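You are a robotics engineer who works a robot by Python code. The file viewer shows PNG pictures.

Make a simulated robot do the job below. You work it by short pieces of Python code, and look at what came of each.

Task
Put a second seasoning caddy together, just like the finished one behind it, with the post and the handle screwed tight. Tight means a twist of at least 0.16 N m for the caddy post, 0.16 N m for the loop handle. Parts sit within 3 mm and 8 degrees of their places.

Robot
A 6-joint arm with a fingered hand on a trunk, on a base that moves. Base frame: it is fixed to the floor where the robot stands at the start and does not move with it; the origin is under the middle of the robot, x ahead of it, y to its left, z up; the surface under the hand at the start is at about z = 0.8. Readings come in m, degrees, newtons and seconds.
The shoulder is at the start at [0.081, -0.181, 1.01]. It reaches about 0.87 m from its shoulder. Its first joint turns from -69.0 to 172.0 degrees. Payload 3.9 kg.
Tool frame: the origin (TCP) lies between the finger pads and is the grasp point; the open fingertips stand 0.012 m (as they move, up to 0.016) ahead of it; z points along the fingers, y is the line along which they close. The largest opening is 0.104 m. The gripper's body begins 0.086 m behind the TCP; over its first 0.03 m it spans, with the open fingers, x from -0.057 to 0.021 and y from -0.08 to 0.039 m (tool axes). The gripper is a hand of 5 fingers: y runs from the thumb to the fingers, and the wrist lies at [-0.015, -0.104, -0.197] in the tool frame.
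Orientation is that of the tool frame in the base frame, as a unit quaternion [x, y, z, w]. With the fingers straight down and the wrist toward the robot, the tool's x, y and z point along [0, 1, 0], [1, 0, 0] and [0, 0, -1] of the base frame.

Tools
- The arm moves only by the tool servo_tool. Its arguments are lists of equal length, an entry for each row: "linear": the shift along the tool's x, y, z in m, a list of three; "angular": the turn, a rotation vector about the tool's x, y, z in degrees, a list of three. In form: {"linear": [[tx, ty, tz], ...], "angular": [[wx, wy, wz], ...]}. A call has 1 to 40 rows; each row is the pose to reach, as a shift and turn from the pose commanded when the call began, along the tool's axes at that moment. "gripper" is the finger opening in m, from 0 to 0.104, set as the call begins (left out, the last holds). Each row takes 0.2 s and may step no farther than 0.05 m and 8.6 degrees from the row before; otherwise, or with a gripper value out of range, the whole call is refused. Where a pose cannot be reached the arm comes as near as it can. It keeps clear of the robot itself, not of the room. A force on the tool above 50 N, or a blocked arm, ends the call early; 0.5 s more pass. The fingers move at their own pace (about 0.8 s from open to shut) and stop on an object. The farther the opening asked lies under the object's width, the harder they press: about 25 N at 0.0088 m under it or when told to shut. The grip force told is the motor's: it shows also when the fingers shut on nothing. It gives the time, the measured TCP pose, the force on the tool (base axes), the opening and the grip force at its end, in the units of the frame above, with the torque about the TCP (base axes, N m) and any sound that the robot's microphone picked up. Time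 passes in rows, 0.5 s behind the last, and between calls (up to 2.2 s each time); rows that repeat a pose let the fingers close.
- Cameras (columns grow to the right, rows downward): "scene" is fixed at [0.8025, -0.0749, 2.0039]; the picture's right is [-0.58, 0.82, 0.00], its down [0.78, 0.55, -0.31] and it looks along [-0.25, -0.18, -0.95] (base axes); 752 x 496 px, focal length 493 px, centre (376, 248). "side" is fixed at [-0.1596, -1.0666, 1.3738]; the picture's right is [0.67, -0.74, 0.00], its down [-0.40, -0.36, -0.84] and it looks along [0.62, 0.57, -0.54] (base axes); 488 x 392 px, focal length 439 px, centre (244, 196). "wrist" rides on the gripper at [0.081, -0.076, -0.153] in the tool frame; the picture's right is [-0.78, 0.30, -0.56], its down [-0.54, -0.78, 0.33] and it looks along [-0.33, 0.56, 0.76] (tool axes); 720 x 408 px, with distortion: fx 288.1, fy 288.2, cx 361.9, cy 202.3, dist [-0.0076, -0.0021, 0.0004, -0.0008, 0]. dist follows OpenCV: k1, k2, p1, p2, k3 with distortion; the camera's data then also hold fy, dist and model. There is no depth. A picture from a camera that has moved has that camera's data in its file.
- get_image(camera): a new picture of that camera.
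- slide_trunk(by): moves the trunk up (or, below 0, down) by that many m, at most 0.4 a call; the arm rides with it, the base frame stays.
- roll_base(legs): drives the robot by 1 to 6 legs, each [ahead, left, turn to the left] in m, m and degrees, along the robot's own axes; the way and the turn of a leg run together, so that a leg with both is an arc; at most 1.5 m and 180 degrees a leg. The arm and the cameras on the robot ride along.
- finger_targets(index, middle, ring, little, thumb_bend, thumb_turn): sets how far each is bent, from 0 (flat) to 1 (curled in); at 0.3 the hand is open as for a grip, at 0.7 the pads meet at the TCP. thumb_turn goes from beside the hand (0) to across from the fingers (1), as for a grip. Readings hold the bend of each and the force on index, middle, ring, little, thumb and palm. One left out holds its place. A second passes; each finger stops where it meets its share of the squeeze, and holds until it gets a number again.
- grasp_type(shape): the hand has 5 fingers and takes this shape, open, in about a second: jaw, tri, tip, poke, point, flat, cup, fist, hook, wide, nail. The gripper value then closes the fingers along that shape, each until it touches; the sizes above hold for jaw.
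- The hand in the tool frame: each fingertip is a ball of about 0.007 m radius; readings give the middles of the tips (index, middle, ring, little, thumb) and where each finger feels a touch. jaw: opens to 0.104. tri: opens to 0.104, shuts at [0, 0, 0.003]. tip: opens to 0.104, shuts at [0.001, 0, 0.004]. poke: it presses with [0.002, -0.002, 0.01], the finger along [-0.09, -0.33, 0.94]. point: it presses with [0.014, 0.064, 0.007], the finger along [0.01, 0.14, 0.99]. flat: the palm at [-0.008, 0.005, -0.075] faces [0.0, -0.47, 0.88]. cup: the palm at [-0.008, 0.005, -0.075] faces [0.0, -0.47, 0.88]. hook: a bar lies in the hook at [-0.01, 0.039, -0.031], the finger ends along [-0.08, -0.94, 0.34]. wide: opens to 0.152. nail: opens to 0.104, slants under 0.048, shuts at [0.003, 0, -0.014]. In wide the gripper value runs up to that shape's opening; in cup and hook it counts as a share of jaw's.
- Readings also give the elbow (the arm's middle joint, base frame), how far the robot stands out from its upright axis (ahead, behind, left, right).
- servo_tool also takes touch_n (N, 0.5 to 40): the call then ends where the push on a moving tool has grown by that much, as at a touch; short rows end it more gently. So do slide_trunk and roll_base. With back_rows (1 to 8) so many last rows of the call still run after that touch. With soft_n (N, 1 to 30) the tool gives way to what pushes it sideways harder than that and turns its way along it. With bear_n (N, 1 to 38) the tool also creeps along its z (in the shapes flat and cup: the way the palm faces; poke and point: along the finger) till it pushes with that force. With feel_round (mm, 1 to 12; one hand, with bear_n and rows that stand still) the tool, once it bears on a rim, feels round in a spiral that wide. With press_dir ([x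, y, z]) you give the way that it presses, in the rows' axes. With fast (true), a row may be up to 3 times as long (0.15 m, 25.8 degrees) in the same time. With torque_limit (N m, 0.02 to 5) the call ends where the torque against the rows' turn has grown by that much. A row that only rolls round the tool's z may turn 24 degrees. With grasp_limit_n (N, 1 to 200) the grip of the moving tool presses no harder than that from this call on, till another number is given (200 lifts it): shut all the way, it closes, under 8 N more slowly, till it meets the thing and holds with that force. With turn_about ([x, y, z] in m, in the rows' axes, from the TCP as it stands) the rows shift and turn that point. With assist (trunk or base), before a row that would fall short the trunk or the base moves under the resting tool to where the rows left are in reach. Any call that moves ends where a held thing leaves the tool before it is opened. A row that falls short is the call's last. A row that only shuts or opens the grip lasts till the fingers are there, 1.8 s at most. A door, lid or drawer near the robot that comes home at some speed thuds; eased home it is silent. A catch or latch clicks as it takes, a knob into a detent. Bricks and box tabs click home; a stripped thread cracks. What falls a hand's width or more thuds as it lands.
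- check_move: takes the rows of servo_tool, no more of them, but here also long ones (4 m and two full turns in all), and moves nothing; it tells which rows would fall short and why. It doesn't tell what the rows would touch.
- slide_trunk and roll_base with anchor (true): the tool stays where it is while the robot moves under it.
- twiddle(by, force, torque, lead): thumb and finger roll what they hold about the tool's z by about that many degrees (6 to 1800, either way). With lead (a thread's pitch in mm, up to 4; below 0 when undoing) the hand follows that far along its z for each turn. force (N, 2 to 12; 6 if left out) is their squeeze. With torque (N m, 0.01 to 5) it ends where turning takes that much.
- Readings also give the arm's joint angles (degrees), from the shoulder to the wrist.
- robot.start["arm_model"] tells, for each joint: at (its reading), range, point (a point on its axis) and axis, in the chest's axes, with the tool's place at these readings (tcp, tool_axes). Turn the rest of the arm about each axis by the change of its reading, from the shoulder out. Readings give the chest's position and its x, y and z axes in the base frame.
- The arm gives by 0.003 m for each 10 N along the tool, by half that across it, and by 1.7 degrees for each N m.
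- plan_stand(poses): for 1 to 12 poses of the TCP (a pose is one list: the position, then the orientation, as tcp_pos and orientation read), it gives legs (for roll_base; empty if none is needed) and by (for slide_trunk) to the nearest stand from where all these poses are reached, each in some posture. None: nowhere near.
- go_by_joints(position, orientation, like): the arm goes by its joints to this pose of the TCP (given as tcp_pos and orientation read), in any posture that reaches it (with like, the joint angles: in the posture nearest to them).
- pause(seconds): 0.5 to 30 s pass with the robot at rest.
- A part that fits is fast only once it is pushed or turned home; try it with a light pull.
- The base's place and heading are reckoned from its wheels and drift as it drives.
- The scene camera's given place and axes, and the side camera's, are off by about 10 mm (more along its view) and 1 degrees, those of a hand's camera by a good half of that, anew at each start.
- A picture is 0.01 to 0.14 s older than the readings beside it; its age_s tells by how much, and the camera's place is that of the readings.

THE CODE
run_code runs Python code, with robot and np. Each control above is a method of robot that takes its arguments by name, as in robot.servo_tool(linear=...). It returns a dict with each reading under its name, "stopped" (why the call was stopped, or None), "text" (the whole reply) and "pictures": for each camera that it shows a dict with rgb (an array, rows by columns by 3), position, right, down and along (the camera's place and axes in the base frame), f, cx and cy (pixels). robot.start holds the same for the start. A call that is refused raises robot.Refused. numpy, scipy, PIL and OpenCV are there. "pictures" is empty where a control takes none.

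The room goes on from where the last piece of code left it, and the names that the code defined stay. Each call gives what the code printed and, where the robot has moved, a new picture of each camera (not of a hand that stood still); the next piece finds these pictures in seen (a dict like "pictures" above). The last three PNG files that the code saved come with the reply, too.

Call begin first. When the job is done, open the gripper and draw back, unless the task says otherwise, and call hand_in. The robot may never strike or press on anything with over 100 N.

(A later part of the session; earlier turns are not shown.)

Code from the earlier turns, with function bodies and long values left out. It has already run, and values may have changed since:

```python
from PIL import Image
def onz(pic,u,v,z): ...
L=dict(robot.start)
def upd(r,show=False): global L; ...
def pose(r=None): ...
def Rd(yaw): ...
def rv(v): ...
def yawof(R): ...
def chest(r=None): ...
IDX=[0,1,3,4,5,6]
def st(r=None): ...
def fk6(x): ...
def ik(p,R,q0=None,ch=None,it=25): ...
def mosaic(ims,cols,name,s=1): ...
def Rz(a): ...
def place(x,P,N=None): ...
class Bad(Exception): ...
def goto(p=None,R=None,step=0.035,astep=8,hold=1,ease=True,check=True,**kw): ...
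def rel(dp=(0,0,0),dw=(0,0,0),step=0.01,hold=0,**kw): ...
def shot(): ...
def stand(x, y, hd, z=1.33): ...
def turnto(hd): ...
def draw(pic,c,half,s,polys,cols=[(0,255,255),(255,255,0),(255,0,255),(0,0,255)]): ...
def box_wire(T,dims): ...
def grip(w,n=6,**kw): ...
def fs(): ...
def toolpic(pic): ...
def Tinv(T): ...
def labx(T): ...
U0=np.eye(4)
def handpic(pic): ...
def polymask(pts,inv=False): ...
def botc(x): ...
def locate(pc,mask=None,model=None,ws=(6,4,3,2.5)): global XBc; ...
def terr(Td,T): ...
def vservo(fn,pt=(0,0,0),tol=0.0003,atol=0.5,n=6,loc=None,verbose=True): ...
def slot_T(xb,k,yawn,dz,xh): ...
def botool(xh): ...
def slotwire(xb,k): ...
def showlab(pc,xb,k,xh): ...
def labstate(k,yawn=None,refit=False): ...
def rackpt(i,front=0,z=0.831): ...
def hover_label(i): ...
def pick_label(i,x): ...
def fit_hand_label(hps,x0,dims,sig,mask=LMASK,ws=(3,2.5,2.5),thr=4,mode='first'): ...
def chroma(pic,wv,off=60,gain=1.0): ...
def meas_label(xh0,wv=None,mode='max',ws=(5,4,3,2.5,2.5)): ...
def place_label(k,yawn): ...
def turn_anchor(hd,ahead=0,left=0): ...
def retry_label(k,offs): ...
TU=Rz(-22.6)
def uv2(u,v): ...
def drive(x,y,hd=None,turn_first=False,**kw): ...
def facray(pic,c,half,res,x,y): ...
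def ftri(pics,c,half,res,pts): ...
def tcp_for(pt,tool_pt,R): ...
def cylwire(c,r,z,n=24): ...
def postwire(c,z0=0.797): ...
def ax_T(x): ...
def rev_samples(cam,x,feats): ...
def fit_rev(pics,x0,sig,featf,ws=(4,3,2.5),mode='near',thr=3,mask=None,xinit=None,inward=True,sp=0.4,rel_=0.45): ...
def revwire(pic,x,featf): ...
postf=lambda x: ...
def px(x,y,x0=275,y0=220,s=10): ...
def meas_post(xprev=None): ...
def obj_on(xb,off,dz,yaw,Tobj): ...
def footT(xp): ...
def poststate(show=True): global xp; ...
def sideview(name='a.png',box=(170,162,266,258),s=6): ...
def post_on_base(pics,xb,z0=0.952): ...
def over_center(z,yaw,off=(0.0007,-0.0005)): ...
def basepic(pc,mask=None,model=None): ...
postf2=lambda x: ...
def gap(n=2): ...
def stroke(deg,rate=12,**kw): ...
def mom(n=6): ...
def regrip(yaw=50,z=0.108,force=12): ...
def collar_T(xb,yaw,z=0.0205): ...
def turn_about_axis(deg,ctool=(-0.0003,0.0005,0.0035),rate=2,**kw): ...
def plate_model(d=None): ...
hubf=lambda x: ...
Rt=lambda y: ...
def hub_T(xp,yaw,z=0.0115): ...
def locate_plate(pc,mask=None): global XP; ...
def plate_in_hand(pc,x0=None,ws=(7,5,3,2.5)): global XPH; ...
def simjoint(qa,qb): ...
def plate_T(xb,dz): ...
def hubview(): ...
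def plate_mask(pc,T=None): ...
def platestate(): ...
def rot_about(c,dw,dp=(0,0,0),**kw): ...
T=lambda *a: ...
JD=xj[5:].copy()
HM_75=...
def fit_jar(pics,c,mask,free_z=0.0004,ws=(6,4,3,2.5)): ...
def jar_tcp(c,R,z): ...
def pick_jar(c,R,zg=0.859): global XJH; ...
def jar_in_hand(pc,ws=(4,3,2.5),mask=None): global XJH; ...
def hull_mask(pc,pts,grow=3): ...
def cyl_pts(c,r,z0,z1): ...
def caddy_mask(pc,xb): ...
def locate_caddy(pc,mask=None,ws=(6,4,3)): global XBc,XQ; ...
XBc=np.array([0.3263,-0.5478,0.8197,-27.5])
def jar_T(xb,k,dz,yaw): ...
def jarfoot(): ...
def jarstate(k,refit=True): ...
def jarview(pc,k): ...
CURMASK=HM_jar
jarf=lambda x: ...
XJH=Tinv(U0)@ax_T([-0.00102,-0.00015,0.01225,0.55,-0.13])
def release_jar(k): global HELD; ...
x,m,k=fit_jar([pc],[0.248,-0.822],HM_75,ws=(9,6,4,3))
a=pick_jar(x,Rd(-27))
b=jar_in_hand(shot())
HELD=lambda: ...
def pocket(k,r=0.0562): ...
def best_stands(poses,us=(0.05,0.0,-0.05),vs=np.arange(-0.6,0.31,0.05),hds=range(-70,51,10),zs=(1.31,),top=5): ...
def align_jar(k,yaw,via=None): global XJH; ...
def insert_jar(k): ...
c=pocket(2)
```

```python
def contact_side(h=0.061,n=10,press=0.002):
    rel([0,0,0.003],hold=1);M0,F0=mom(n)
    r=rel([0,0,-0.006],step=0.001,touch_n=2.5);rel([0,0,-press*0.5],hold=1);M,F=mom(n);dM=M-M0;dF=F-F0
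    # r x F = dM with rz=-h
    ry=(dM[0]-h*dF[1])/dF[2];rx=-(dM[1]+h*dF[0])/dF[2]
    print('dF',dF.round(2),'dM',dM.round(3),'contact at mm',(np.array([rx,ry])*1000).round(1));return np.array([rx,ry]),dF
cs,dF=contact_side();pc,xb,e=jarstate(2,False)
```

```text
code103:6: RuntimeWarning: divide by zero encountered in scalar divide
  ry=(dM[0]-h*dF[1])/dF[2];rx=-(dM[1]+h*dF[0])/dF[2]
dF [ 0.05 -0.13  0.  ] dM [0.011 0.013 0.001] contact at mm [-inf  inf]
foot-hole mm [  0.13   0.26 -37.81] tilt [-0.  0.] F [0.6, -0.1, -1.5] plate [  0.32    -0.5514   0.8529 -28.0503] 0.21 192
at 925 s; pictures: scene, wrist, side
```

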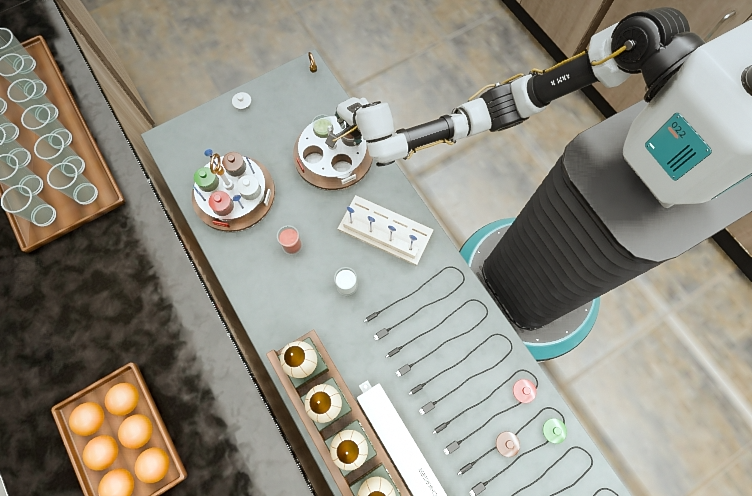

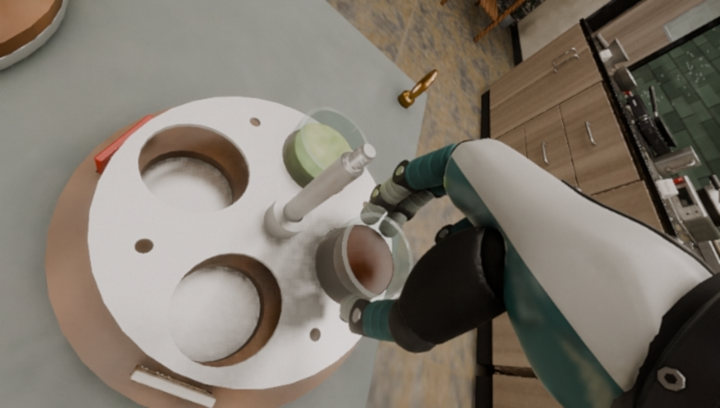

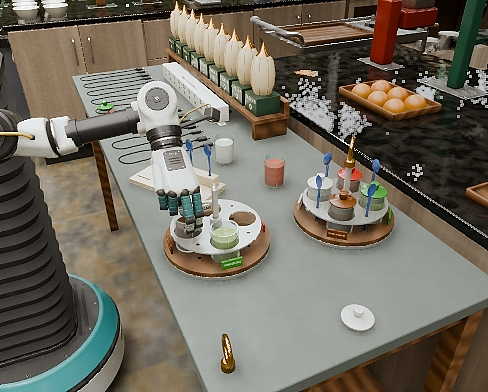

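```python
r=rel([0,0,-0.008],step=0.0015,touch_n=2.5);pc,xb,e=jarstate(2,False)
if e[2]<-0.040:
    release_jar(2);goto([0.33,-0.50,1.02],Rd(-60));grip(0.075,n=3)
Rn=lambda y,t=-25:Rd(y)@rv([0,t,0])
c=pocket(1)
print('white pick');[print(o) for o in best_stands([(np.array([0.598,-0.302,z]),Rn(-27)) for z in (0.86,1.0)],top=4)]
print('white place');[print(o) for o in best_stands([(np.r_[c[:2],z],Rn(-27)) for z in (0.87,1.0)],top=4)]
print('white place natural');[print(o) for o in best_stands([(np.r_[c[:2],z],Rd(135)) for z in (0.87,1.0)],vs=np.arange(-0.7,0.0,0.05),hds=range(0,100,10),top=4)]
c=pocket(0)
print('red pick');[print(o) for o in best_stands([(np.array([0.595,-0.48,z]),Rd(-20)) for z in (0.86,1.0)],top=4)]
print('red place');[print(o) for o in best_stands([(np.r_[c[:2],z],Rd(60)) for z in (0.87,1.0)],top=4)]
```

```text
STOPPED: stopped in row 6: the force on the tool changed by as much as was asked; the commanded pose now lies on the row's line, as far along as the tool got
foot-hole mm [  0.11  -0.13 -42.59] tilt [0.01 0.08] F [-0.4, 0.0, 1.1] plate [  0.3212  -0.552    0.8544 -28.1382] 0.19 189
w 0.0637 g 0.0 ff [0.1, 0.1, 0.0, 0.1, 0.1, 0.1] tips [[9.3, 38.7, 3.8], [-8.7, 39.0, 3.5], [0.2, -39.6, 3.1]] F [0.3, 0.0, 0.3] M [0.01, 0.01, 0.03]
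white pick
(np.float64(25.1), 0.0, np.float64(0.25), 0, 1.31, [27.0, 29.0, 0.0, 85.0, -6.0, -83.0, 11.0])
(np.float64(23.1), -0.05, np.float64(0.05), 20, 1.31, [28.0, 30.0, 0.0, 81.0, -12.0, -92.0, 26.0])
(np.float64(23.0), 0.0, np.float64(0.15), 10, 1.31, [21.0, 31.0, 0.0, 92.0, -8.0, -92.0, 21.0])
(np.float64(22.3), 0.05, np.float64(0.25), 0, 1.31, [17.0, 33.0, 0.0, 99.0, -3.0, -89.0, 16.0])
white place
(np.float64(24.9), -0.05, np.float64(0.15), -20, 1.31, [28.0, 28.0, 0.0, 85.0, 4.0, -76.0, -6.0])
(np.float64(24.6), 0.05, np.float64(0.2), -30, 1.31, [22.0, 29.0, 0.0, 96.0, 10.0, -78.0, -11.0])
(np.float64(22.5), -0.05, np.float64(0.05), -10, 1.31, [16.0, 32.0, 0.0, 102.0, 1.0, -86.0, 9.0])
(np.float64(22.3), 0.0, np.float64(0.1), -20, 1.31, [18.0, 26.0, 0.0, 102.0, 1.0, -84.0, -1.0])
white place natural
(np.float64(5.7), 0.05, np.float64(-0.65), 50, 1.31, [28.0, 40.0, 0.0, 93.0, 80.0, -109.0, -66.0])
(np.float64(3.9), -0.05, np.float64(-0.6), 50, 1.31, [32.0, 49.0, 0.0, 75.0, 84.0, -111.0, -82.0])
(np.float64(3.3), 0.0, np.float64(-0.5), 40, 1.31, [20.0, 52.0, 0.0, 97.0, 93.0, -108.0, -74.0])
(np.float64(3.3), 0.0, np.float64(-0.7), 60, 1.31, [29.0, 52.0, 0.0, 77.0, 86.0, -104.0, -74.0])
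red pick
(np.float64(24.1), 0.0, np.float64(-0.1), 10, 1.31, [32.0, 31.0, 0.0, 81.0, 14.0, -80.0, 23.0])
(np.float64(23.5), 0.05, np.float64(0.0), 0, 1.31, [29.0, 31.0, 0.0, 87.0, 20.0, -81.0, 17.0])
(np.float64(23.5), 0.05, np.float64(-0.45), 40, 1.31, [31.0, 26.0, 0.0, 82.0, -5.0, -91.0, 50.0])
(np.float64(22.2), 0.0, np.float64(-0.25), 20, 1.31, [34.0, 25.0, 0.0, 79.0, 2.0, -83.0, 32.0])
red place
(np.float64(24.4), 0.0, np.float64(-0.6), 30, 1.31, [23.0, 31.0, 0.0, 104.0, 48.0, -89.0, -18.0])
(np.float64(23.8), -0.05, np.float64(-0.5), 20, 1.31, [29.0, 31.0, 0.0, 94.0, 54.0, -91.0, -31.0])
(np.float64(23.2), 0.0, np.float64(-0.5), 20, 1.31, [21.0, 32.0, 0.0, 107.0, 54.0, -91.0, -23.0])
(np.float64(23.1), -0.05, np.float64(-0.6), 30, 1.31, [29.0, 32.0, 0.0, 92.0, 50.0, -87.0, -25.0])
at 936 s; pictures: scene, wrist, side
```

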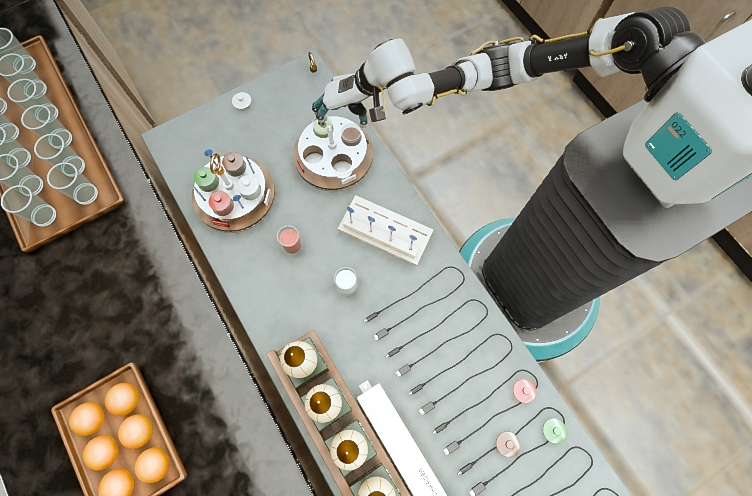

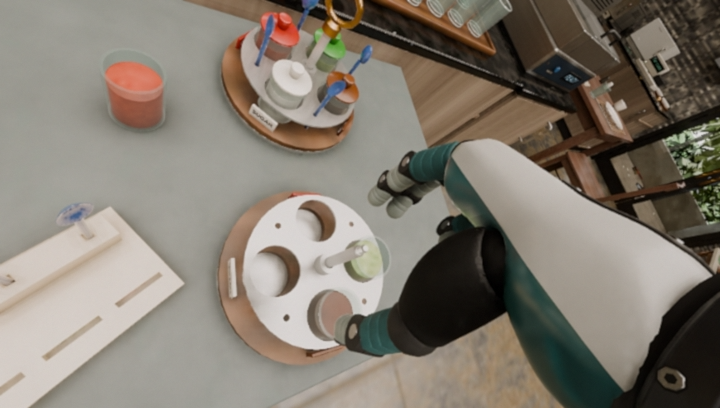

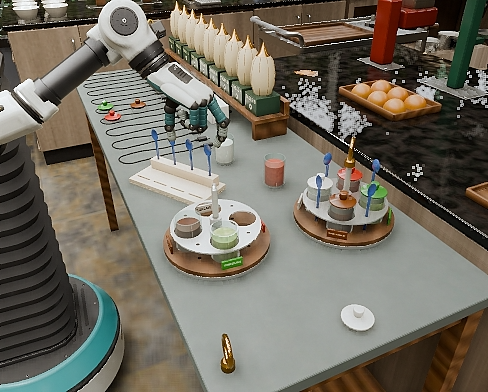

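```python
goto([0.40,-0.42,1.02],Rd(-45));turnto(5);st()
U0[:3,:3]=Rn(0)
goto([0.59,-0.305,1.0],Rn(-27));goto([0.596,-0.305,0.945],Rn(-27))
pc=shot();x,m,k=fit_jar([pc],[0.596,-0.305],HM_75,ws=(9,6,4,3));print(x[:3],m,k)
Image.fromarray(draw(pc,x[:3]-[0,0,.03],(75,65),4,[revwire(pc,x,jarf)])).save('a.png')
```

```text
odo [0.0927, 0.1325, 5.1]
p [ 0.6371 -0.186   1.0187] yaw -15.0 z [-0.002 -0.001 -1.   ] F [0.9, 0.3, -0.1] M [-0.04, 0.01, 0.03] w 0.073 g 0.0 q [24.2, 21.6, 0.0, 106.7, 9.1, -95.4, 21.2]
[ 0.5954 -0.3047  0.8724] 0.14 90
at 942 s; pictures: scene, wrist, side, a.png
```

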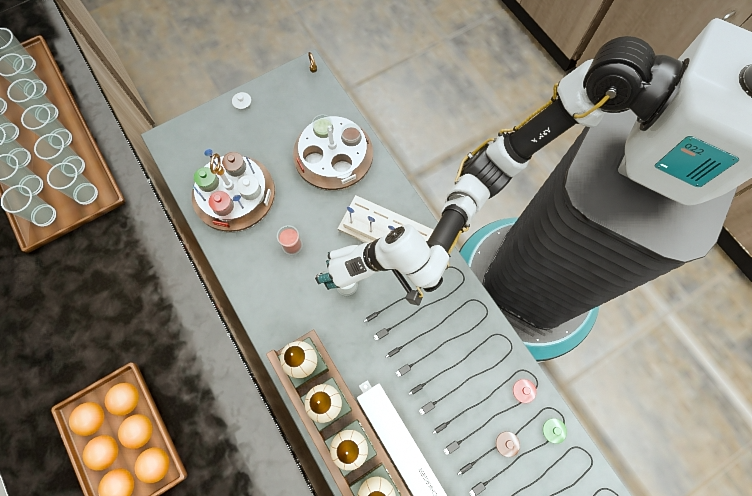

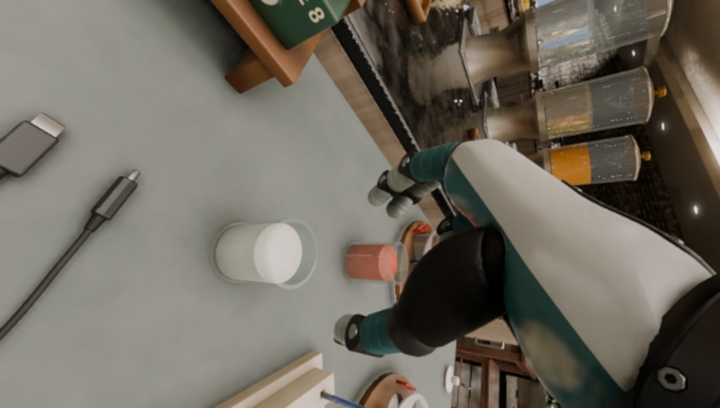

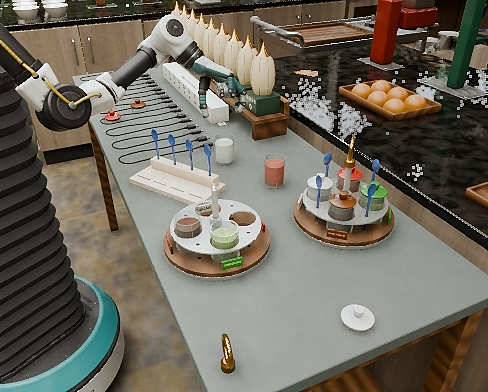

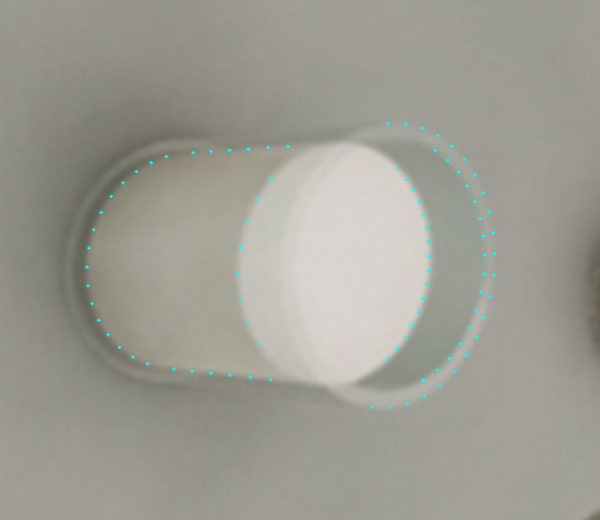

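```python
a=pick_jar(x,Rn(-27));b=jar_in_hand(shot());print(L.get('touch'))
HELD=lambda:cyl_pts((0,0),.027,-.073,0)@XJH[:3,:3].T+XJH[:3,3]
goto([0.596,-0.305,1.0],step=0.02);c_=jar_in_hand(shot());mosaic([a,b,c_],3,'a.png')
```

```text
jar [ 0.5958 -0.3042  0.8734] 0.17 90
err [ 0.0591 -0.0524 -0.6411] 0.21 70
w 0.0459 g 14.2 ff [7.0, 6.5, 0.0, 0.0, 13.3, 0.0] tips [[9.6, 30.1, 3.6], [-9.2, 30.5, 3.9], [0.1, -32.5, 2.8]] F [0.3, -0.2, -0.2] M [0.01, -0.05, -0.02]
w 0.0459 g 14.5 ff [7.1, 6.4, 0.0, 0.1, 13.1, 0.0] tips [[9.6, 30.1, 3.6], [-9.2, 30.5, 3.9], [0.1, -32.5, 2.8]] F [-0.1, 0.8, -0.9] M [0.0, -0.01, -0.01]
jar in hand [-0.66 -1.07 10.93] [-1.47  0.39] 0.13 57 foot [ -1.16  -2.92 -61.04]
[[0.008, 0.0267, 0.0045], [-0.0079, 0.0254, 0.0038], None, None, [-0.0003, -0.0269, 0.0041]]
jar in hand [-0.66 -0.94 10.94] [-1.65  0.48] 0.2 58 foot [ -1.26  -3.02 -61.03]
at 954 s; pictures: scene, wrist, side, a.png
```

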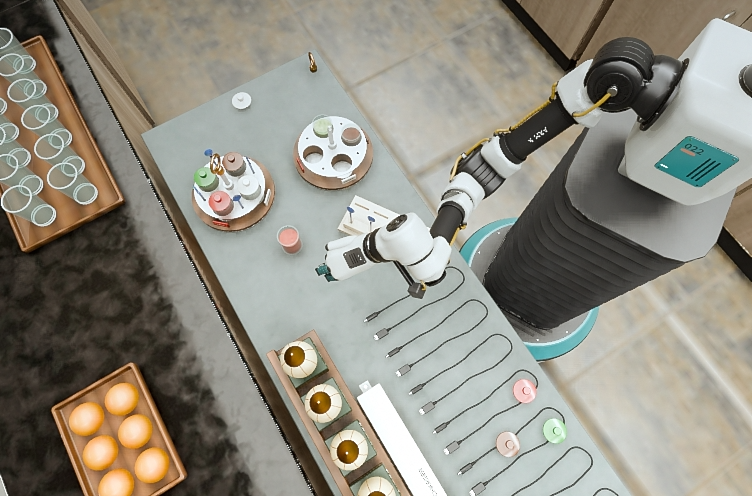

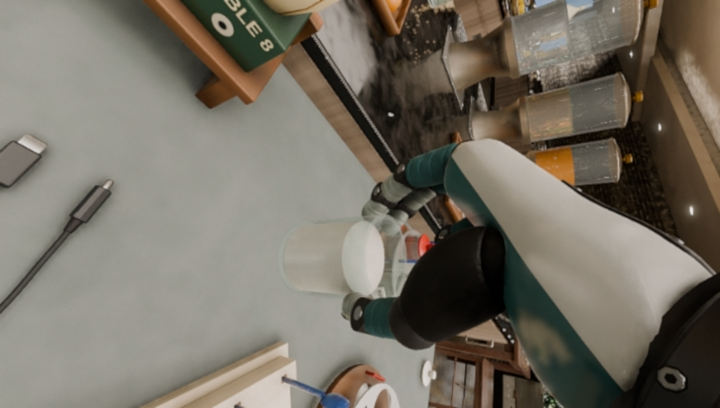

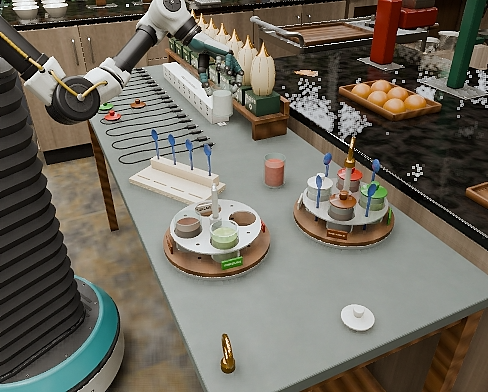

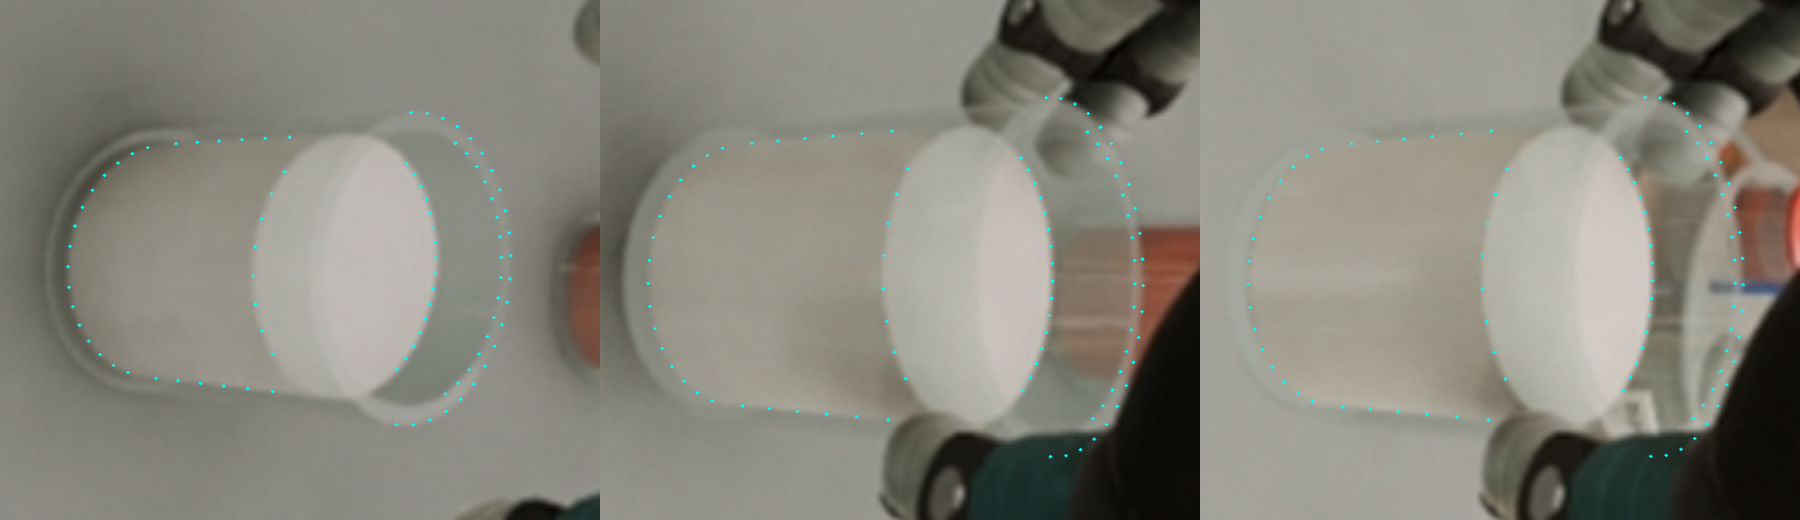

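```python
goto([0.60,-0.27,1.035],Rn(-10),step=0.02);turnto(-25);st()
c_=jar_in_hand(shot())
def align_jar(k,yaw,via=None,refit=True):
    Td=jar_T(XBc,k,0.115,yaw);goto(Td[:3,3] if via is None else via,Td[:3,:3],step=0.02,astep=7)
    pc=shot();xb,m,n=locate_caddy(pc,CURMASK,ws=(12,8,5,3));print('caddy',xb,m,n)
    Td=jar_T(xb,k,0.03,yaw);r=goto(Td[:3,3],Td[:3,:3],step=0.012,touch_n=3)
    if r['stopped']:raise Bad('touch')
    pc,xb,e=jarstate(k,refit)
    pc,xb,e=vservo(lambda xb:jar_T(xb,k,0.004,yaw),jarfoot(),tol=0.0004,n=6,loc=locate_caddy)
    pc,xb,e=jarstate(k,False);Image.fromarray(jarview(pc,k)).save('a.png');st()
c=pocket(1);Image.fromarray(c_).save('b.png')
align_jar(1,-28,via=[c[0]+0.02,c[1]+0.04,1.01],refit=False)
```

```text
odo [0.0949, 0.1311, -25.7]
p [ 0.3224 -0.4734  1.0337] yaw -40.4 z [-0.275 -0.323 -0.906] F [-0.4, 0.9, -0.8] M [-0.01, -0.04, -0.03] w 0.0459 g 13.6 q [20.3, 25.6, 0.0, 108.9, -4.1, -95.9, 3.0]
jar in hand [-0.49 -0.95 10.94] [-1.48  0.56] 0.21 58 foot [ -1.19  -2.82 -61.03]
caddy [  0.3198  -0.5524   0.8199 -28.3576] 0.26094305508364235 106
foot-hole mm [ 0.52 -0.87 29.92] tilt [-0.06  0.17] F [0.3, -0.6, -1.9] plate [  0.3186  -0.5537   0.8543 -28.25  ] 0.21 129
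 err mm [ -0.3    0.77 -25.96] deg [0.17 0.06 0.1 ] fit 0.22 128
 err mm [-1.09 -0.22  0.43] deg [0.09 0.11 0.13] fit 0.20 88
 err mm [ 0.07  0.06 -0.4 ] deg [0.09 0.02 0.1 ] fit 0.17 94
foot-hole mm [ 0.15 -0.08  4.44] tilt [-0.02  0.09] F [-0.2, 0.4, -1.1] plate [  0.3187  -0.5525   0.8551 -28.2375] 0.18 95
p [ 0.347  -0.5017  0.9213] yaw -28.0 z [-0.178 -0.358 -0.917] F [-0.2, 0.4, -1.1] M [0.02, 0.03, 0.01] w 0.0455 g 13.7 q [13.4, 26.5, 0.0, 94.4, 3.7, -69.6, -2.6]
at 964 s; pictures: scene, wrist, side, b.png, a.png
```

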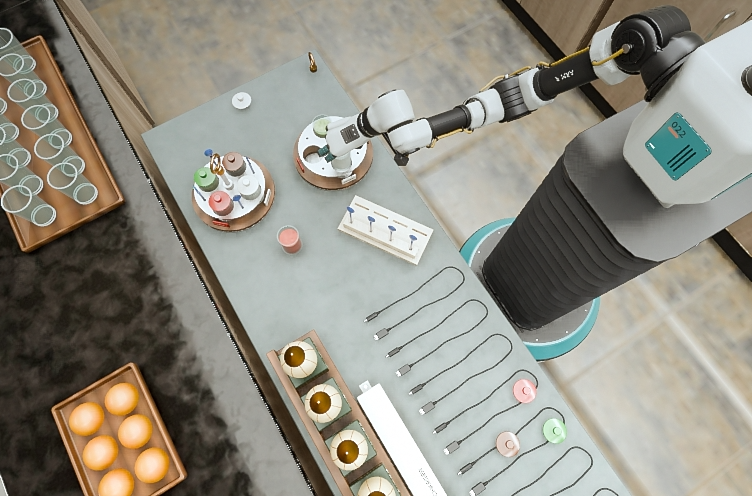

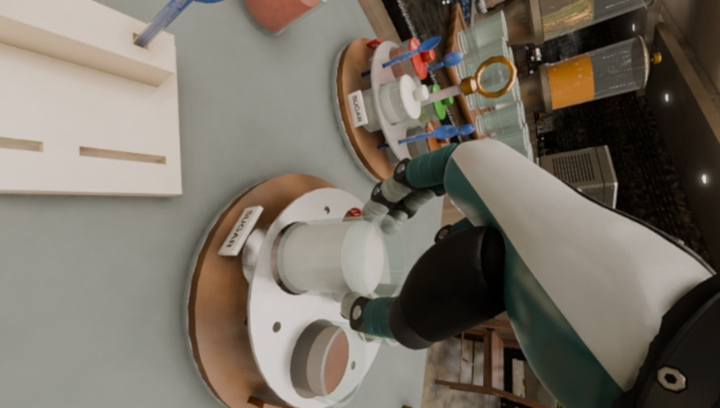

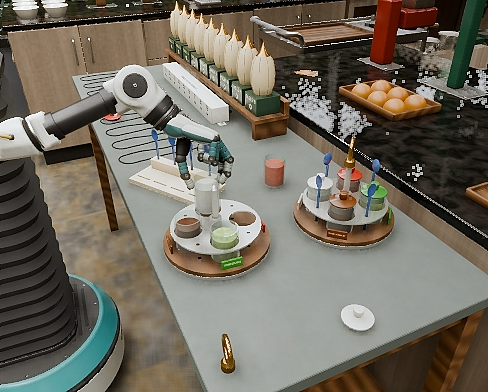

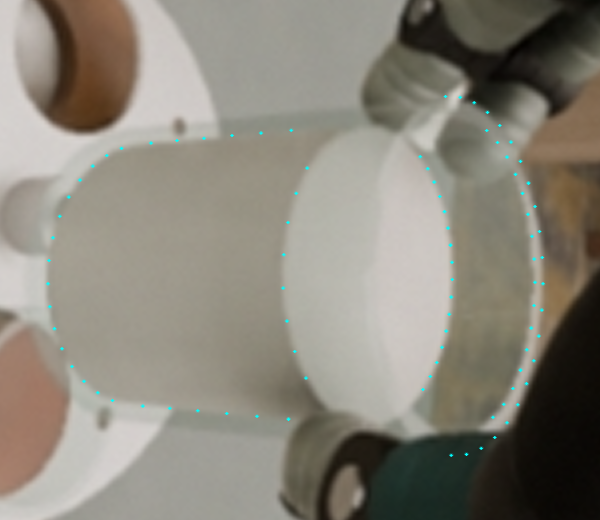

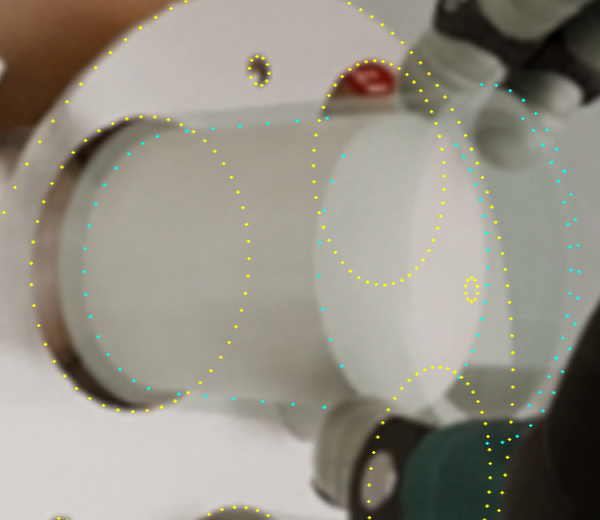

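```python
import inspect
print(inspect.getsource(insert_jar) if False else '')
e=insert_jar(1)
print(e)
```

```text
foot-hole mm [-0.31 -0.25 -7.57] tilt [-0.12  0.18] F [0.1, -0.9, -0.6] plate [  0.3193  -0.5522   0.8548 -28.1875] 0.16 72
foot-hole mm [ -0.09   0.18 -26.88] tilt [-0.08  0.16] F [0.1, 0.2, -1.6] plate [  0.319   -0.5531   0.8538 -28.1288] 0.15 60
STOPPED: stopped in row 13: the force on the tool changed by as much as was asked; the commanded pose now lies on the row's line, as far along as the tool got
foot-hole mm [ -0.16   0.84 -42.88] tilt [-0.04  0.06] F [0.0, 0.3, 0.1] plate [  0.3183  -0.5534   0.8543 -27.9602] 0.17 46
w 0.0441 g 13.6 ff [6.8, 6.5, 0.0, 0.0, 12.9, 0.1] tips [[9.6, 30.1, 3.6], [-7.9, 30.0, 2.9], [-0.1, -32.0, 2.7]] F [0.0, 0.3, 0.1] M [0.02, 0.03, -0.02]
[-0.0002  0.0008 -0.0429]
at 971 s; pictures: scene, wrist, side, a.png
```

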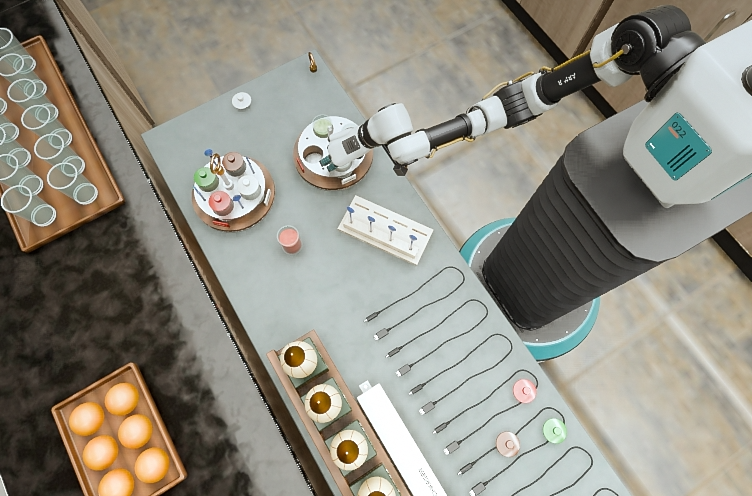

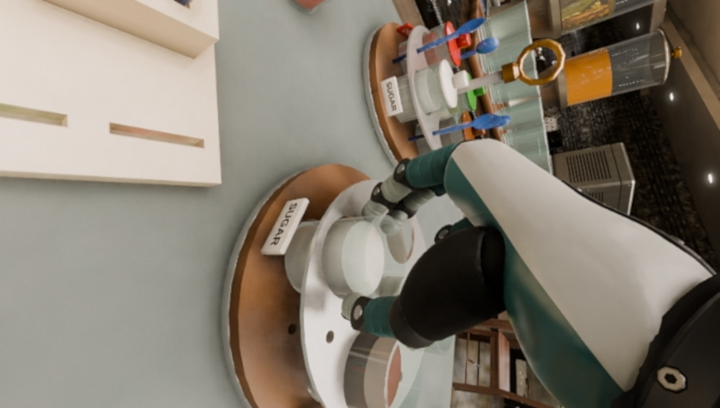

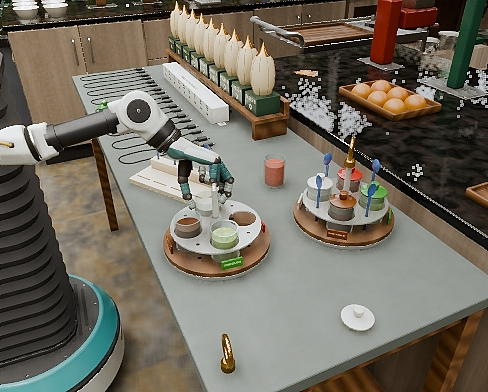

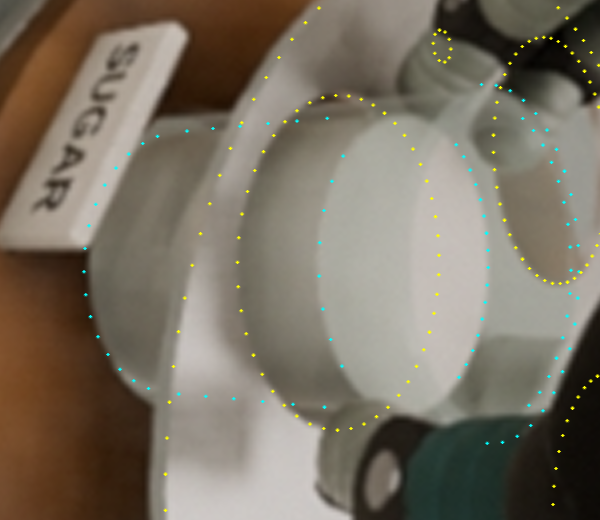

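```python
release_jar(1)
st()
import inspect
```

```text
w 0.0662 g 0.0 ff [0.0, 0.0, 0.0, 0.1, 0.0, 0.0] tips [[9.2, 39.4, 3.5], [-8.1, 38.9, 4.1], [0.2, -40.8, 3.0]] F [-0.1, -0.2, -0.3] M [-0.01, 0.01, 0.01]
p [ 0.3457 -0.5035  0.9929] yaw -28.0 z [-0.178 -0.358 -0.917] F [-0.8, -0.2, -0.2] M [0.06, 0.0, -0.01] w 0.0662 g 0.0 q [17.5, 30.5, 0.0, 102.1, 8.1, -80.9, -2.8]
at 978 s; pictures: scene, wrist, side
```

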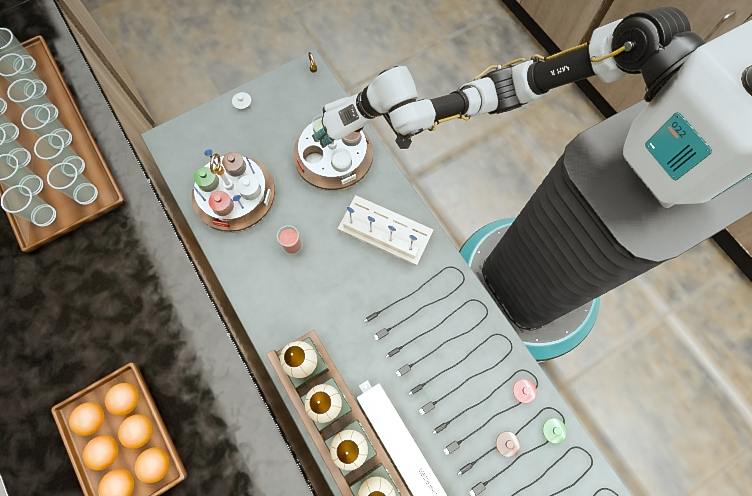

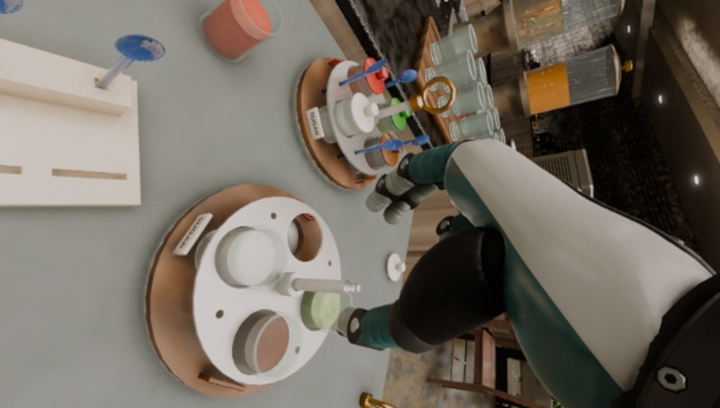

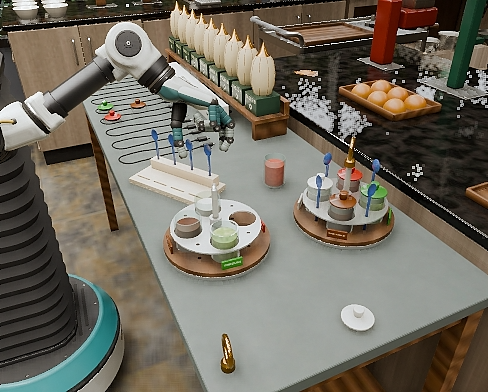

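```python
U0[:3,:3]=Rd(0)
pc=shot()
cr=onz(pc,243,12,0.865);print(cr, XBc)
cR=np.array([0.595,-0.48,0.872])
p0=pocket(0);print(p0)
for yw in (-40,-20,0,20):
    print('pick',yw,best_stands([(np.r_[cR[:2],0.859],Rd(yw)),(np.r_[cR[:2],1.03],Rd(yw))],top=3))
for yw in (20,35,50,62):
    print('place',yw,best_stands([(np.r_[p0[:2],0.872],Rd(yw)),(np.r_[p0[:2],1.03],Rd(yw))],top=3))
```

```text
[ 0.5761 -0.4733  0.865 ] [  0.319   -0.5536   0.8197 -27.9102]
[ 0.3686 -0.5799  0.8197]
pick -40 [(np.float64(22.3), 0.05, np.float64(0.0), 0, 1.31, [34.0, 26.0, 0.0, 87.0, 3.0, -90.0, 33.0]), (np.float64(22.0), 0.0, np.float64(-0.2), 20, 1.31, [35.0, 27.0, 0.0, 81.0, -4.0, -93.0, 47.0]), (np.float64(21.7), 0.0, np.float64(-0.1), 10, 1.31, [38.0, 26.0, 0.0, 78.0, -2.0, -88.0, 39.0])]
pick -20 [(np.float64(23.2), 0.0, np.float64(-0.1), 10, 1.31, [35.0, 32.0, 0.0, 83.0, 15.0, -84.0, 23.0]), (np.float64(22.5), 0.05, np.float64(0.0), 0, 1.31, [31.0, 32.0, 0.0, 89.0, 21.0, -85.0, 17.0]), (np.float64(22.2), 0.0, np.float64(-0.25), 20, 1.31, [37.0, 25.0, 0.0, 81.0, 3.0, -87.0, 31.0])]
pick 0 [(np.float64(25.2), 0.05, np.float64(-0.05), 0, 1.31, [34.0, 30.0, 0.0, 88.0, 30.0, -85.0, -1.0]), (np.float64(23.6), 0.0, np.float64(-0.25), 20, 1.31, [35.0, 31.0, 0.0, 84.0, 20.0, -83.0, 14.0]), (np.float64(23.1), 0.05, np.float64(-0.15), 10, 1.31, [28.0, 32.0, 0.0, 96.0, 26.0, -86.0, 11.0])]
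pick 20 [(np.float64(25.1), 0.05, np.float64(-0.4), 30, 1.31, [33.0, 30.0, 0.0, 89.0, 24.0, -85.0, 8.0]), (np.float64(24.3), 0.05, np.float64(-0.3), 20, 1.31, [32.0, 29.0, 0.0, 92.0, 29.0, -86.0, 1.0]), (np.float64(23.8), 0.05, np.float64(-0.2), 10, 1.31, [34.0, 28.0, 0.0, 90.0, 34.0, -87.0, -8.0])]
place 20 [(np.float64(22.1), -0.05, np.float64(-0.3), 0, 1.31, [28.0, 26.0, 0.0, 103.0, 38.0, -93.0, -10.0]), (np.float64(21.8), -0.05, np.float64(-0.15), -10, 1.31, [33.0, 33.0, 0.0, 91.0, 51.0, -90.0, -24.0]), (np.float64(21.7), -0.05, np.float64(-0.2), -10, 1.31, [35.0, 25.0, 0.0, 93.0, 43.0, -93.0, -22.0])]
place 35 [(np.float64(23.6), -0.05, np.float64(-0.5), 20, 1.31, [26.0, 29.0, 0.0, 105.0, 37.0, -91.0, -5.0]), (np.float64(23.5), -0.05, np.float64(-0.6), 30, 1.31, [28.0, 28.0, 0.0, 101.0, 31.0, -90.0, 1.0]), (np.float64(22.6), -0.05, np.float64(-0.4), 10, 1.31, [27.0, 30.0, 0.0, 104.0, 44.0, -92.0, -12.0])]
place 50 [(np.float64(23.0), -0.05, np.float64(-0.5), 20, 1.31, [28.0, 32.0, 0.0, 101.0, 50.0, -92.0, -18.0]), (np.float64(23.0), -0.05, np.float64(-0.6), 30, 1.31, [29.0, 32.0, 0.0, 98.0, 44.0, -89.0, -12.0]), (np.float64(22.8), 0.0, np.float64(-0.6), 30, 1.31, [23.0, 30.0, 0.0, 109.0, 41.0, -92.0, -6.0])]
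place 62 [(np.float64(22.2), 0.0, np.float64(-0.6), 30, 1.31, [25.0, 33.0, 0.0, 106.0, 51.0, -92.0, -16.0]), (np.float64(21.4), -0.05, np.float64(-0.6), 30, 1.31, [32.0, 34.0, 0.0, 94.0, 52.0, -91.0, -24.0]), (np.float64(20.5), 0.0, np.float64(-0.5), 20, 1.31, [24.0, 34.0, 0.0, 109.0, 58.0, -94.0, -22.0])]
at 978 s; pictures: none, as the robot has not moved
```

```python
cR=np.array([0.582,-0.476,0.872])
for y1 in (0,20,35):
  print(y1,best_stands([(np.r_[cR[:2],0.859],Rd(y1)),(np.r_[cR[:2],1.04],Rd(y1)),(np.r_[p0[:2],1.04],Rd(55)),(np.r_[p0[:2],0.872],Rd(55))],top=3))
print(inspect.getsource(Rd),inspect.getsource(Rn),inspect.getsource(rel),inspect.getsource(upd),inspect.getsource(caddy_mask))
print(L['robot x, y, heading'],(TU.T@np.r_[L['robot x, y, heading'][:2],0])[:2],L.keys())
```

```text
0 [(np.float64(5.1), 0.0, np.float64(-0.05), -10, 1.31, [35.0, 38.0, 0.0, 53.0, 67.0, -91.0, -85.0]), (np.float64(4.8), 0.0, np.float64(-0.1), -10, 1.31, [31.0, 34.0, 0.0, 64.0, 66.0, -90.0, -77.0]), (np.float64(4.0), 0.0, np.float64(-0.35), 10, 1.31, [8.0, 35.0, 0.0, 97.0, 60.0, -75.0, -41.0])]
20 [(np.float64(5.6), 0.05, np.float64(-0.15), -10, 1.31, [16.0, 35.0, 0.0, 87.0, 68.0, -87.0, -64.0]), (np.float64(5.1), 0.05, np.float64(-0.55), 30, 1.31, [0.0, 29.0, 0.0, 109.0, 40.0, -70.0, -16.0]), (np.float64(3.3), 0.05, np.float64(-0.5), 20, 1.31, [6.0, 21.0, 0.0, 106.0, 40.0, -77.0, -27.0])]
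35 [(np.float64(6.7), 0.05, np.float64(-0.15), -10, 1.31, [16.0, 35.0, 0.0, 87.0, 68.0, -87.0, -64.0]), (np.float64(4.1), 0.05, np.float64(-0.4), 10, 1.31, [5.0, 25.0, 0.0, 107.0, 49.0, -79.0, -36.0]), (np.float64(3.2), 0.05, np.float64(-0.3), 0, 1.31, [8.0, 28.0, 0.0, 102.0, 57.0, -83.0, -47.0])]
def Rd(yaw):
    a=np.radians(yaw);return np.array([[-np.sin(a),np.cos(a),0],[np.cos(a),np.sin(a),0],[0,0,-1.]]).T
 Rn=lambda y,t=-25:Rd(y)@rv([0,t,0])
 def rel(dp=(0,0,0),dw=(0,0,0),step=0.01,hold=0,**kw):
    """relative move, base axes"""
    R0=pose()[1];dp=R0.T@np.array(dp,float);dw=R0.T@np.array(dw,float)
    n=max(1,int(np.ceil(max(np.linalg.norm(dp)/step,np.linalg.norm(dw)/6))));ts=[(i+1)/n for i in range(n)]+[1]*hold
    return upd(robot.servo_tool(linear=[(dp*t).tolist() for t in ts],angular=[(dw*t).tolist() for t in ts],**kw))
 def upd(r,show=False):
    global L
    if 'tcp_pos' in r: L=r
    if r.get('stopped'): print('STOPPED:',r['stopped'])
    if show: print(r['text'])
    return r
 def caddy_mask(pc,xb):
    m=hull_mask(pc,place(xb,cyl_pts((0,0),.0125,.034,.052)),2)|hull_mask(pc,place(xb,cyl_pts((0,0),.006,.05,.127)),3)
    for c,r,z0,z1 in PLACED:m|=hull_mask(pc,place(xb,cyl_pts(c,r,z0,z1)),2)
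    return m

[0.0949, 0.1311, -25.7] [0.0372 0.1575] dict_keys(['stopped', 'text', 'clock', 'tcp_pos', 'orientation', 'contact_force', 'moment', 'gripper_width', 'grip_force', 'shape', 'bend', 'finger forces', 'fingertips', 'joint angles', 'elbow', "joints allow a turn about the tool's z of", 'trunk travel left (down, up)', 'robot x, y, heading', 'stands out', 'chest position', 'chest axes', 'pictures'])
at 978 s; pictures: none, as the robot has not moved
```

```python
goto([0.36,-0.46,1.07],Rd(-28),step=0.03);st()
grip(0.075,n=2)
drive(*uv2(0.045,-0.3),20);st()
goto(jar_tcp(cR,Rd(20),1.06),Rd(20));goto(jar_tcp(cR,Rd(20),0.94),Rd(20),step=0.025);st()
pc=shot();Image.fromarray(draw(pc,cR-[0,0,.03],(75,65),4,[revwire(pc,[*cR,0,0,*JD],jarf)])).save('a.png')
```

```text
p [ 0.359  -0.4576  1.0705] yaw -27.9 z [-0.002 -0.001 -1.   ] F [-0.4, 0.5, 0.6] M [0.02, -0.02, -0.01] w 0.0662 g 0.1 q [22.4, 45.1, 0.0, 109.9, 41.7, -89.8, 15.6]
odo [-0.0758, -0.2761, 20.1] uv [ 0.0361 -0.284 ]
p [ 0.5366 -0.498   1.0688] yaw 18.0 z [-0.002 -0.003 -1.   ] F [-0.2, -0.1, -0.8] M [-0.01, 0.01, 0.0] w 0.0769 g 0.1 q [22.5, 45.1, 0.0, 109.8, 41.7, -89.8, 15.5]
p [ 0.5814 -0.4763  0.943 ] yaw 19.7 z [-0.002  0.001 -1.   ] F [-0.7, -0.9, -1.0] M [0.03, 0.0, 0.01] w 0.0769 g 0.2 q [23.4, 29.5, 0.0, 89.4, 29.2, -75.3, 0.1]
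at 989 s; pictures: scene, wrist, side, a.png
```

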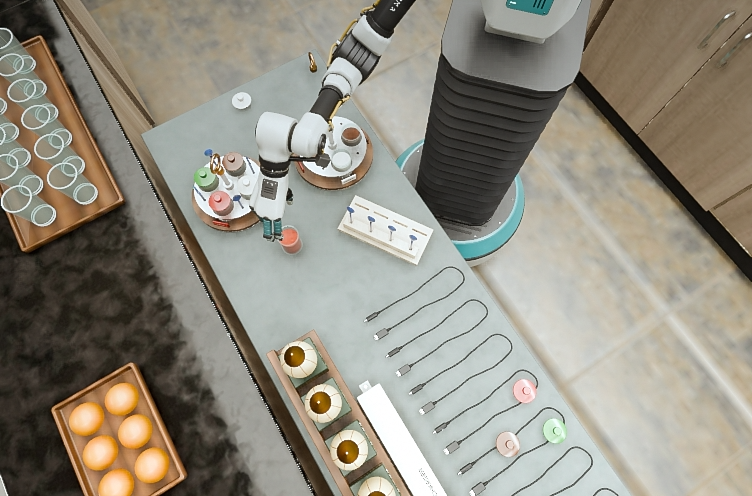

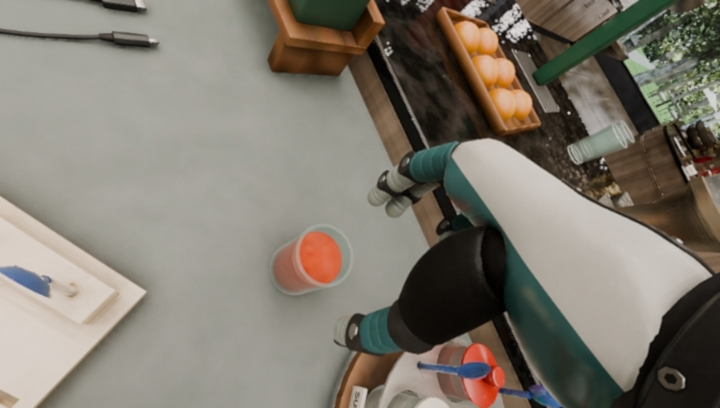

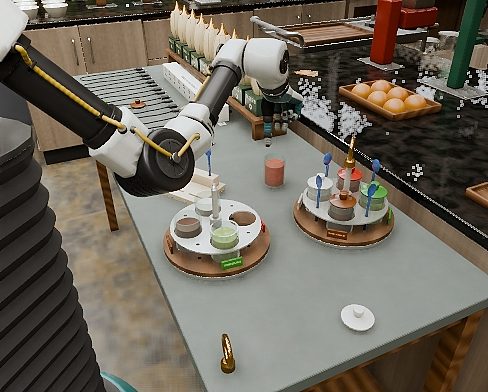

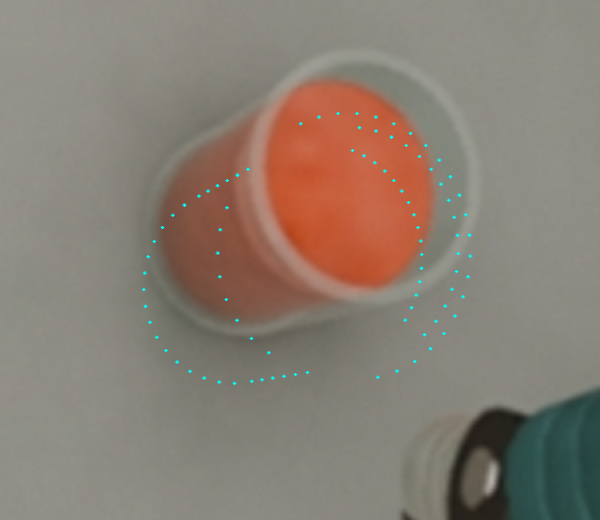

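```python
print(L['elbow'])
c=onz(pc,325,256,0.872);print(c)
x,m,k=fit_jar([pc],c,HM_75);print(x,m,k)
Image.fromarray(draw(pc,x[:3]-[0,0,.03],(75,65),4,[revwire(pc,x,jarf)])).save('a.png')
```

```text
[0.1869, -0.5482, 1.0511]
[ 0.593  -0.4691  0.872 ]
[ 0.5943 -0.4681  0.873   0.0001  0.0006  0.027   0.024   0.024   0.0164  0.068   0.0747] 0.12 90
at 989 s; pictures: a.png
```

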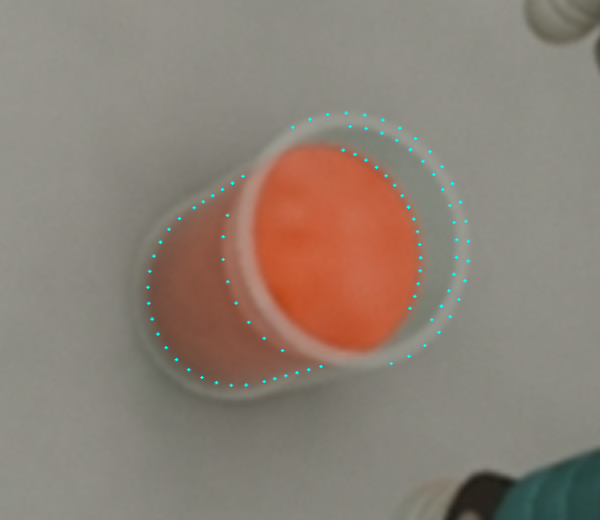

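```python
def links(p,R,ch=None,q0=None):
    ch=ch or chest();q,e=ik(p,R,q0,ch);a,B,ax,pt=fk6(q[IDX]);return q.round(0),(pt@ch[1].T+ch[0]).round(3)
print(links(*pose()));print(links(jar_tcp(x,Rd(20),0.859),Rd(20)))
```

```text
(array([ 24.,  30.,   0.,  89.,  30., -75.,  -0.]), array([[-0.024, -0.38 ,  1.305],
       [ 0.   , -0.445,  1.305],
       [ 0.189, -0.55 ,  1.052],
       [ 0.287, -0.531,  1.064],
       [ 0.488, -0.526,  1.14 ],
       [ 0.519, -0.515,  1.096]]))
(array([ 25.,  24.,   0.,  74.,  26., -63.,  -7.]), array([[-0.024, -0.38 ,  1.305],
       [ 0.   , -0.445,  1.305],
       [ 0.189, -0.518,  1.041],
       [ 0.289, -0.506,  1.03 ],
       [ 0.502, -0.517,  1.06 ],
       [ 0.533, -0.506,  1.016]]))
at 989 s; pictures: none, as the robot has not moved
```

```python
a=pick_jar(x,Rd(20))
HELD=lambda:cyl_pts((0,0),.027,-.073,0)@XJH[:3,:3].T+XJH[:3,3]
rel([0,0,0.05],step=0.01,hold=1)
b=jar_in_hand(shot());b=jar_in_hand(shot(),ws=(3,2.5));mosaic([a,b],2,'a.png');st()
```

```text
jar [ 0.5947 -0.468   0.8726] 0.13 90
err [ 0.0399 -0.06    0.6742] 0.09 70
w 0.0454 g 14.1 ff [7.0, 6.5, 0.1, 0.1, 13.7, 0.0] tips [[9.3, 29.0, 3.3], [-7.5, 29.2, 4.1], [0.1, -31.8, 2.8]] F [0.5, -0.3, 0.2] M [-0.03, 0.02, -0.02]
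w 0.0454 g 14.0 ff [7.1, 6.3, 0.0, 0.0, 13.5, 0.1] tips [[9.3, 29.0, 3.3], [-7.5, 29.2, 4.1], [0.1, -31.8, 2.8]] F [-0.4, -0.4, -1.6] M [0.0, 0.01, -0.01]
jar in hand [-1.14 -0.02 10.63] [-0.13  0.25] 0.1 49 foot [ -1.45  -0.18 -61.37]
jar in hand [-1.14 -0.   10.63] [-0.15  0.24] 0.1 49 foot [ -1.44  -0.19 -61.37]
p [ 0.5964 -0.4679  0.9316] yaw 20.2 z [-0.004 -0.002 -1.   ] F [0.5, -0.2, -0.6] M [-0.01, 0.02, 0.02] w 0.0454 g 13.9 q [26.4, 26.7, 0.0, 84.2, 27.1, -73.9, -2.8]
at 1000 s; pictures: scene, wrist, side, a.png
```

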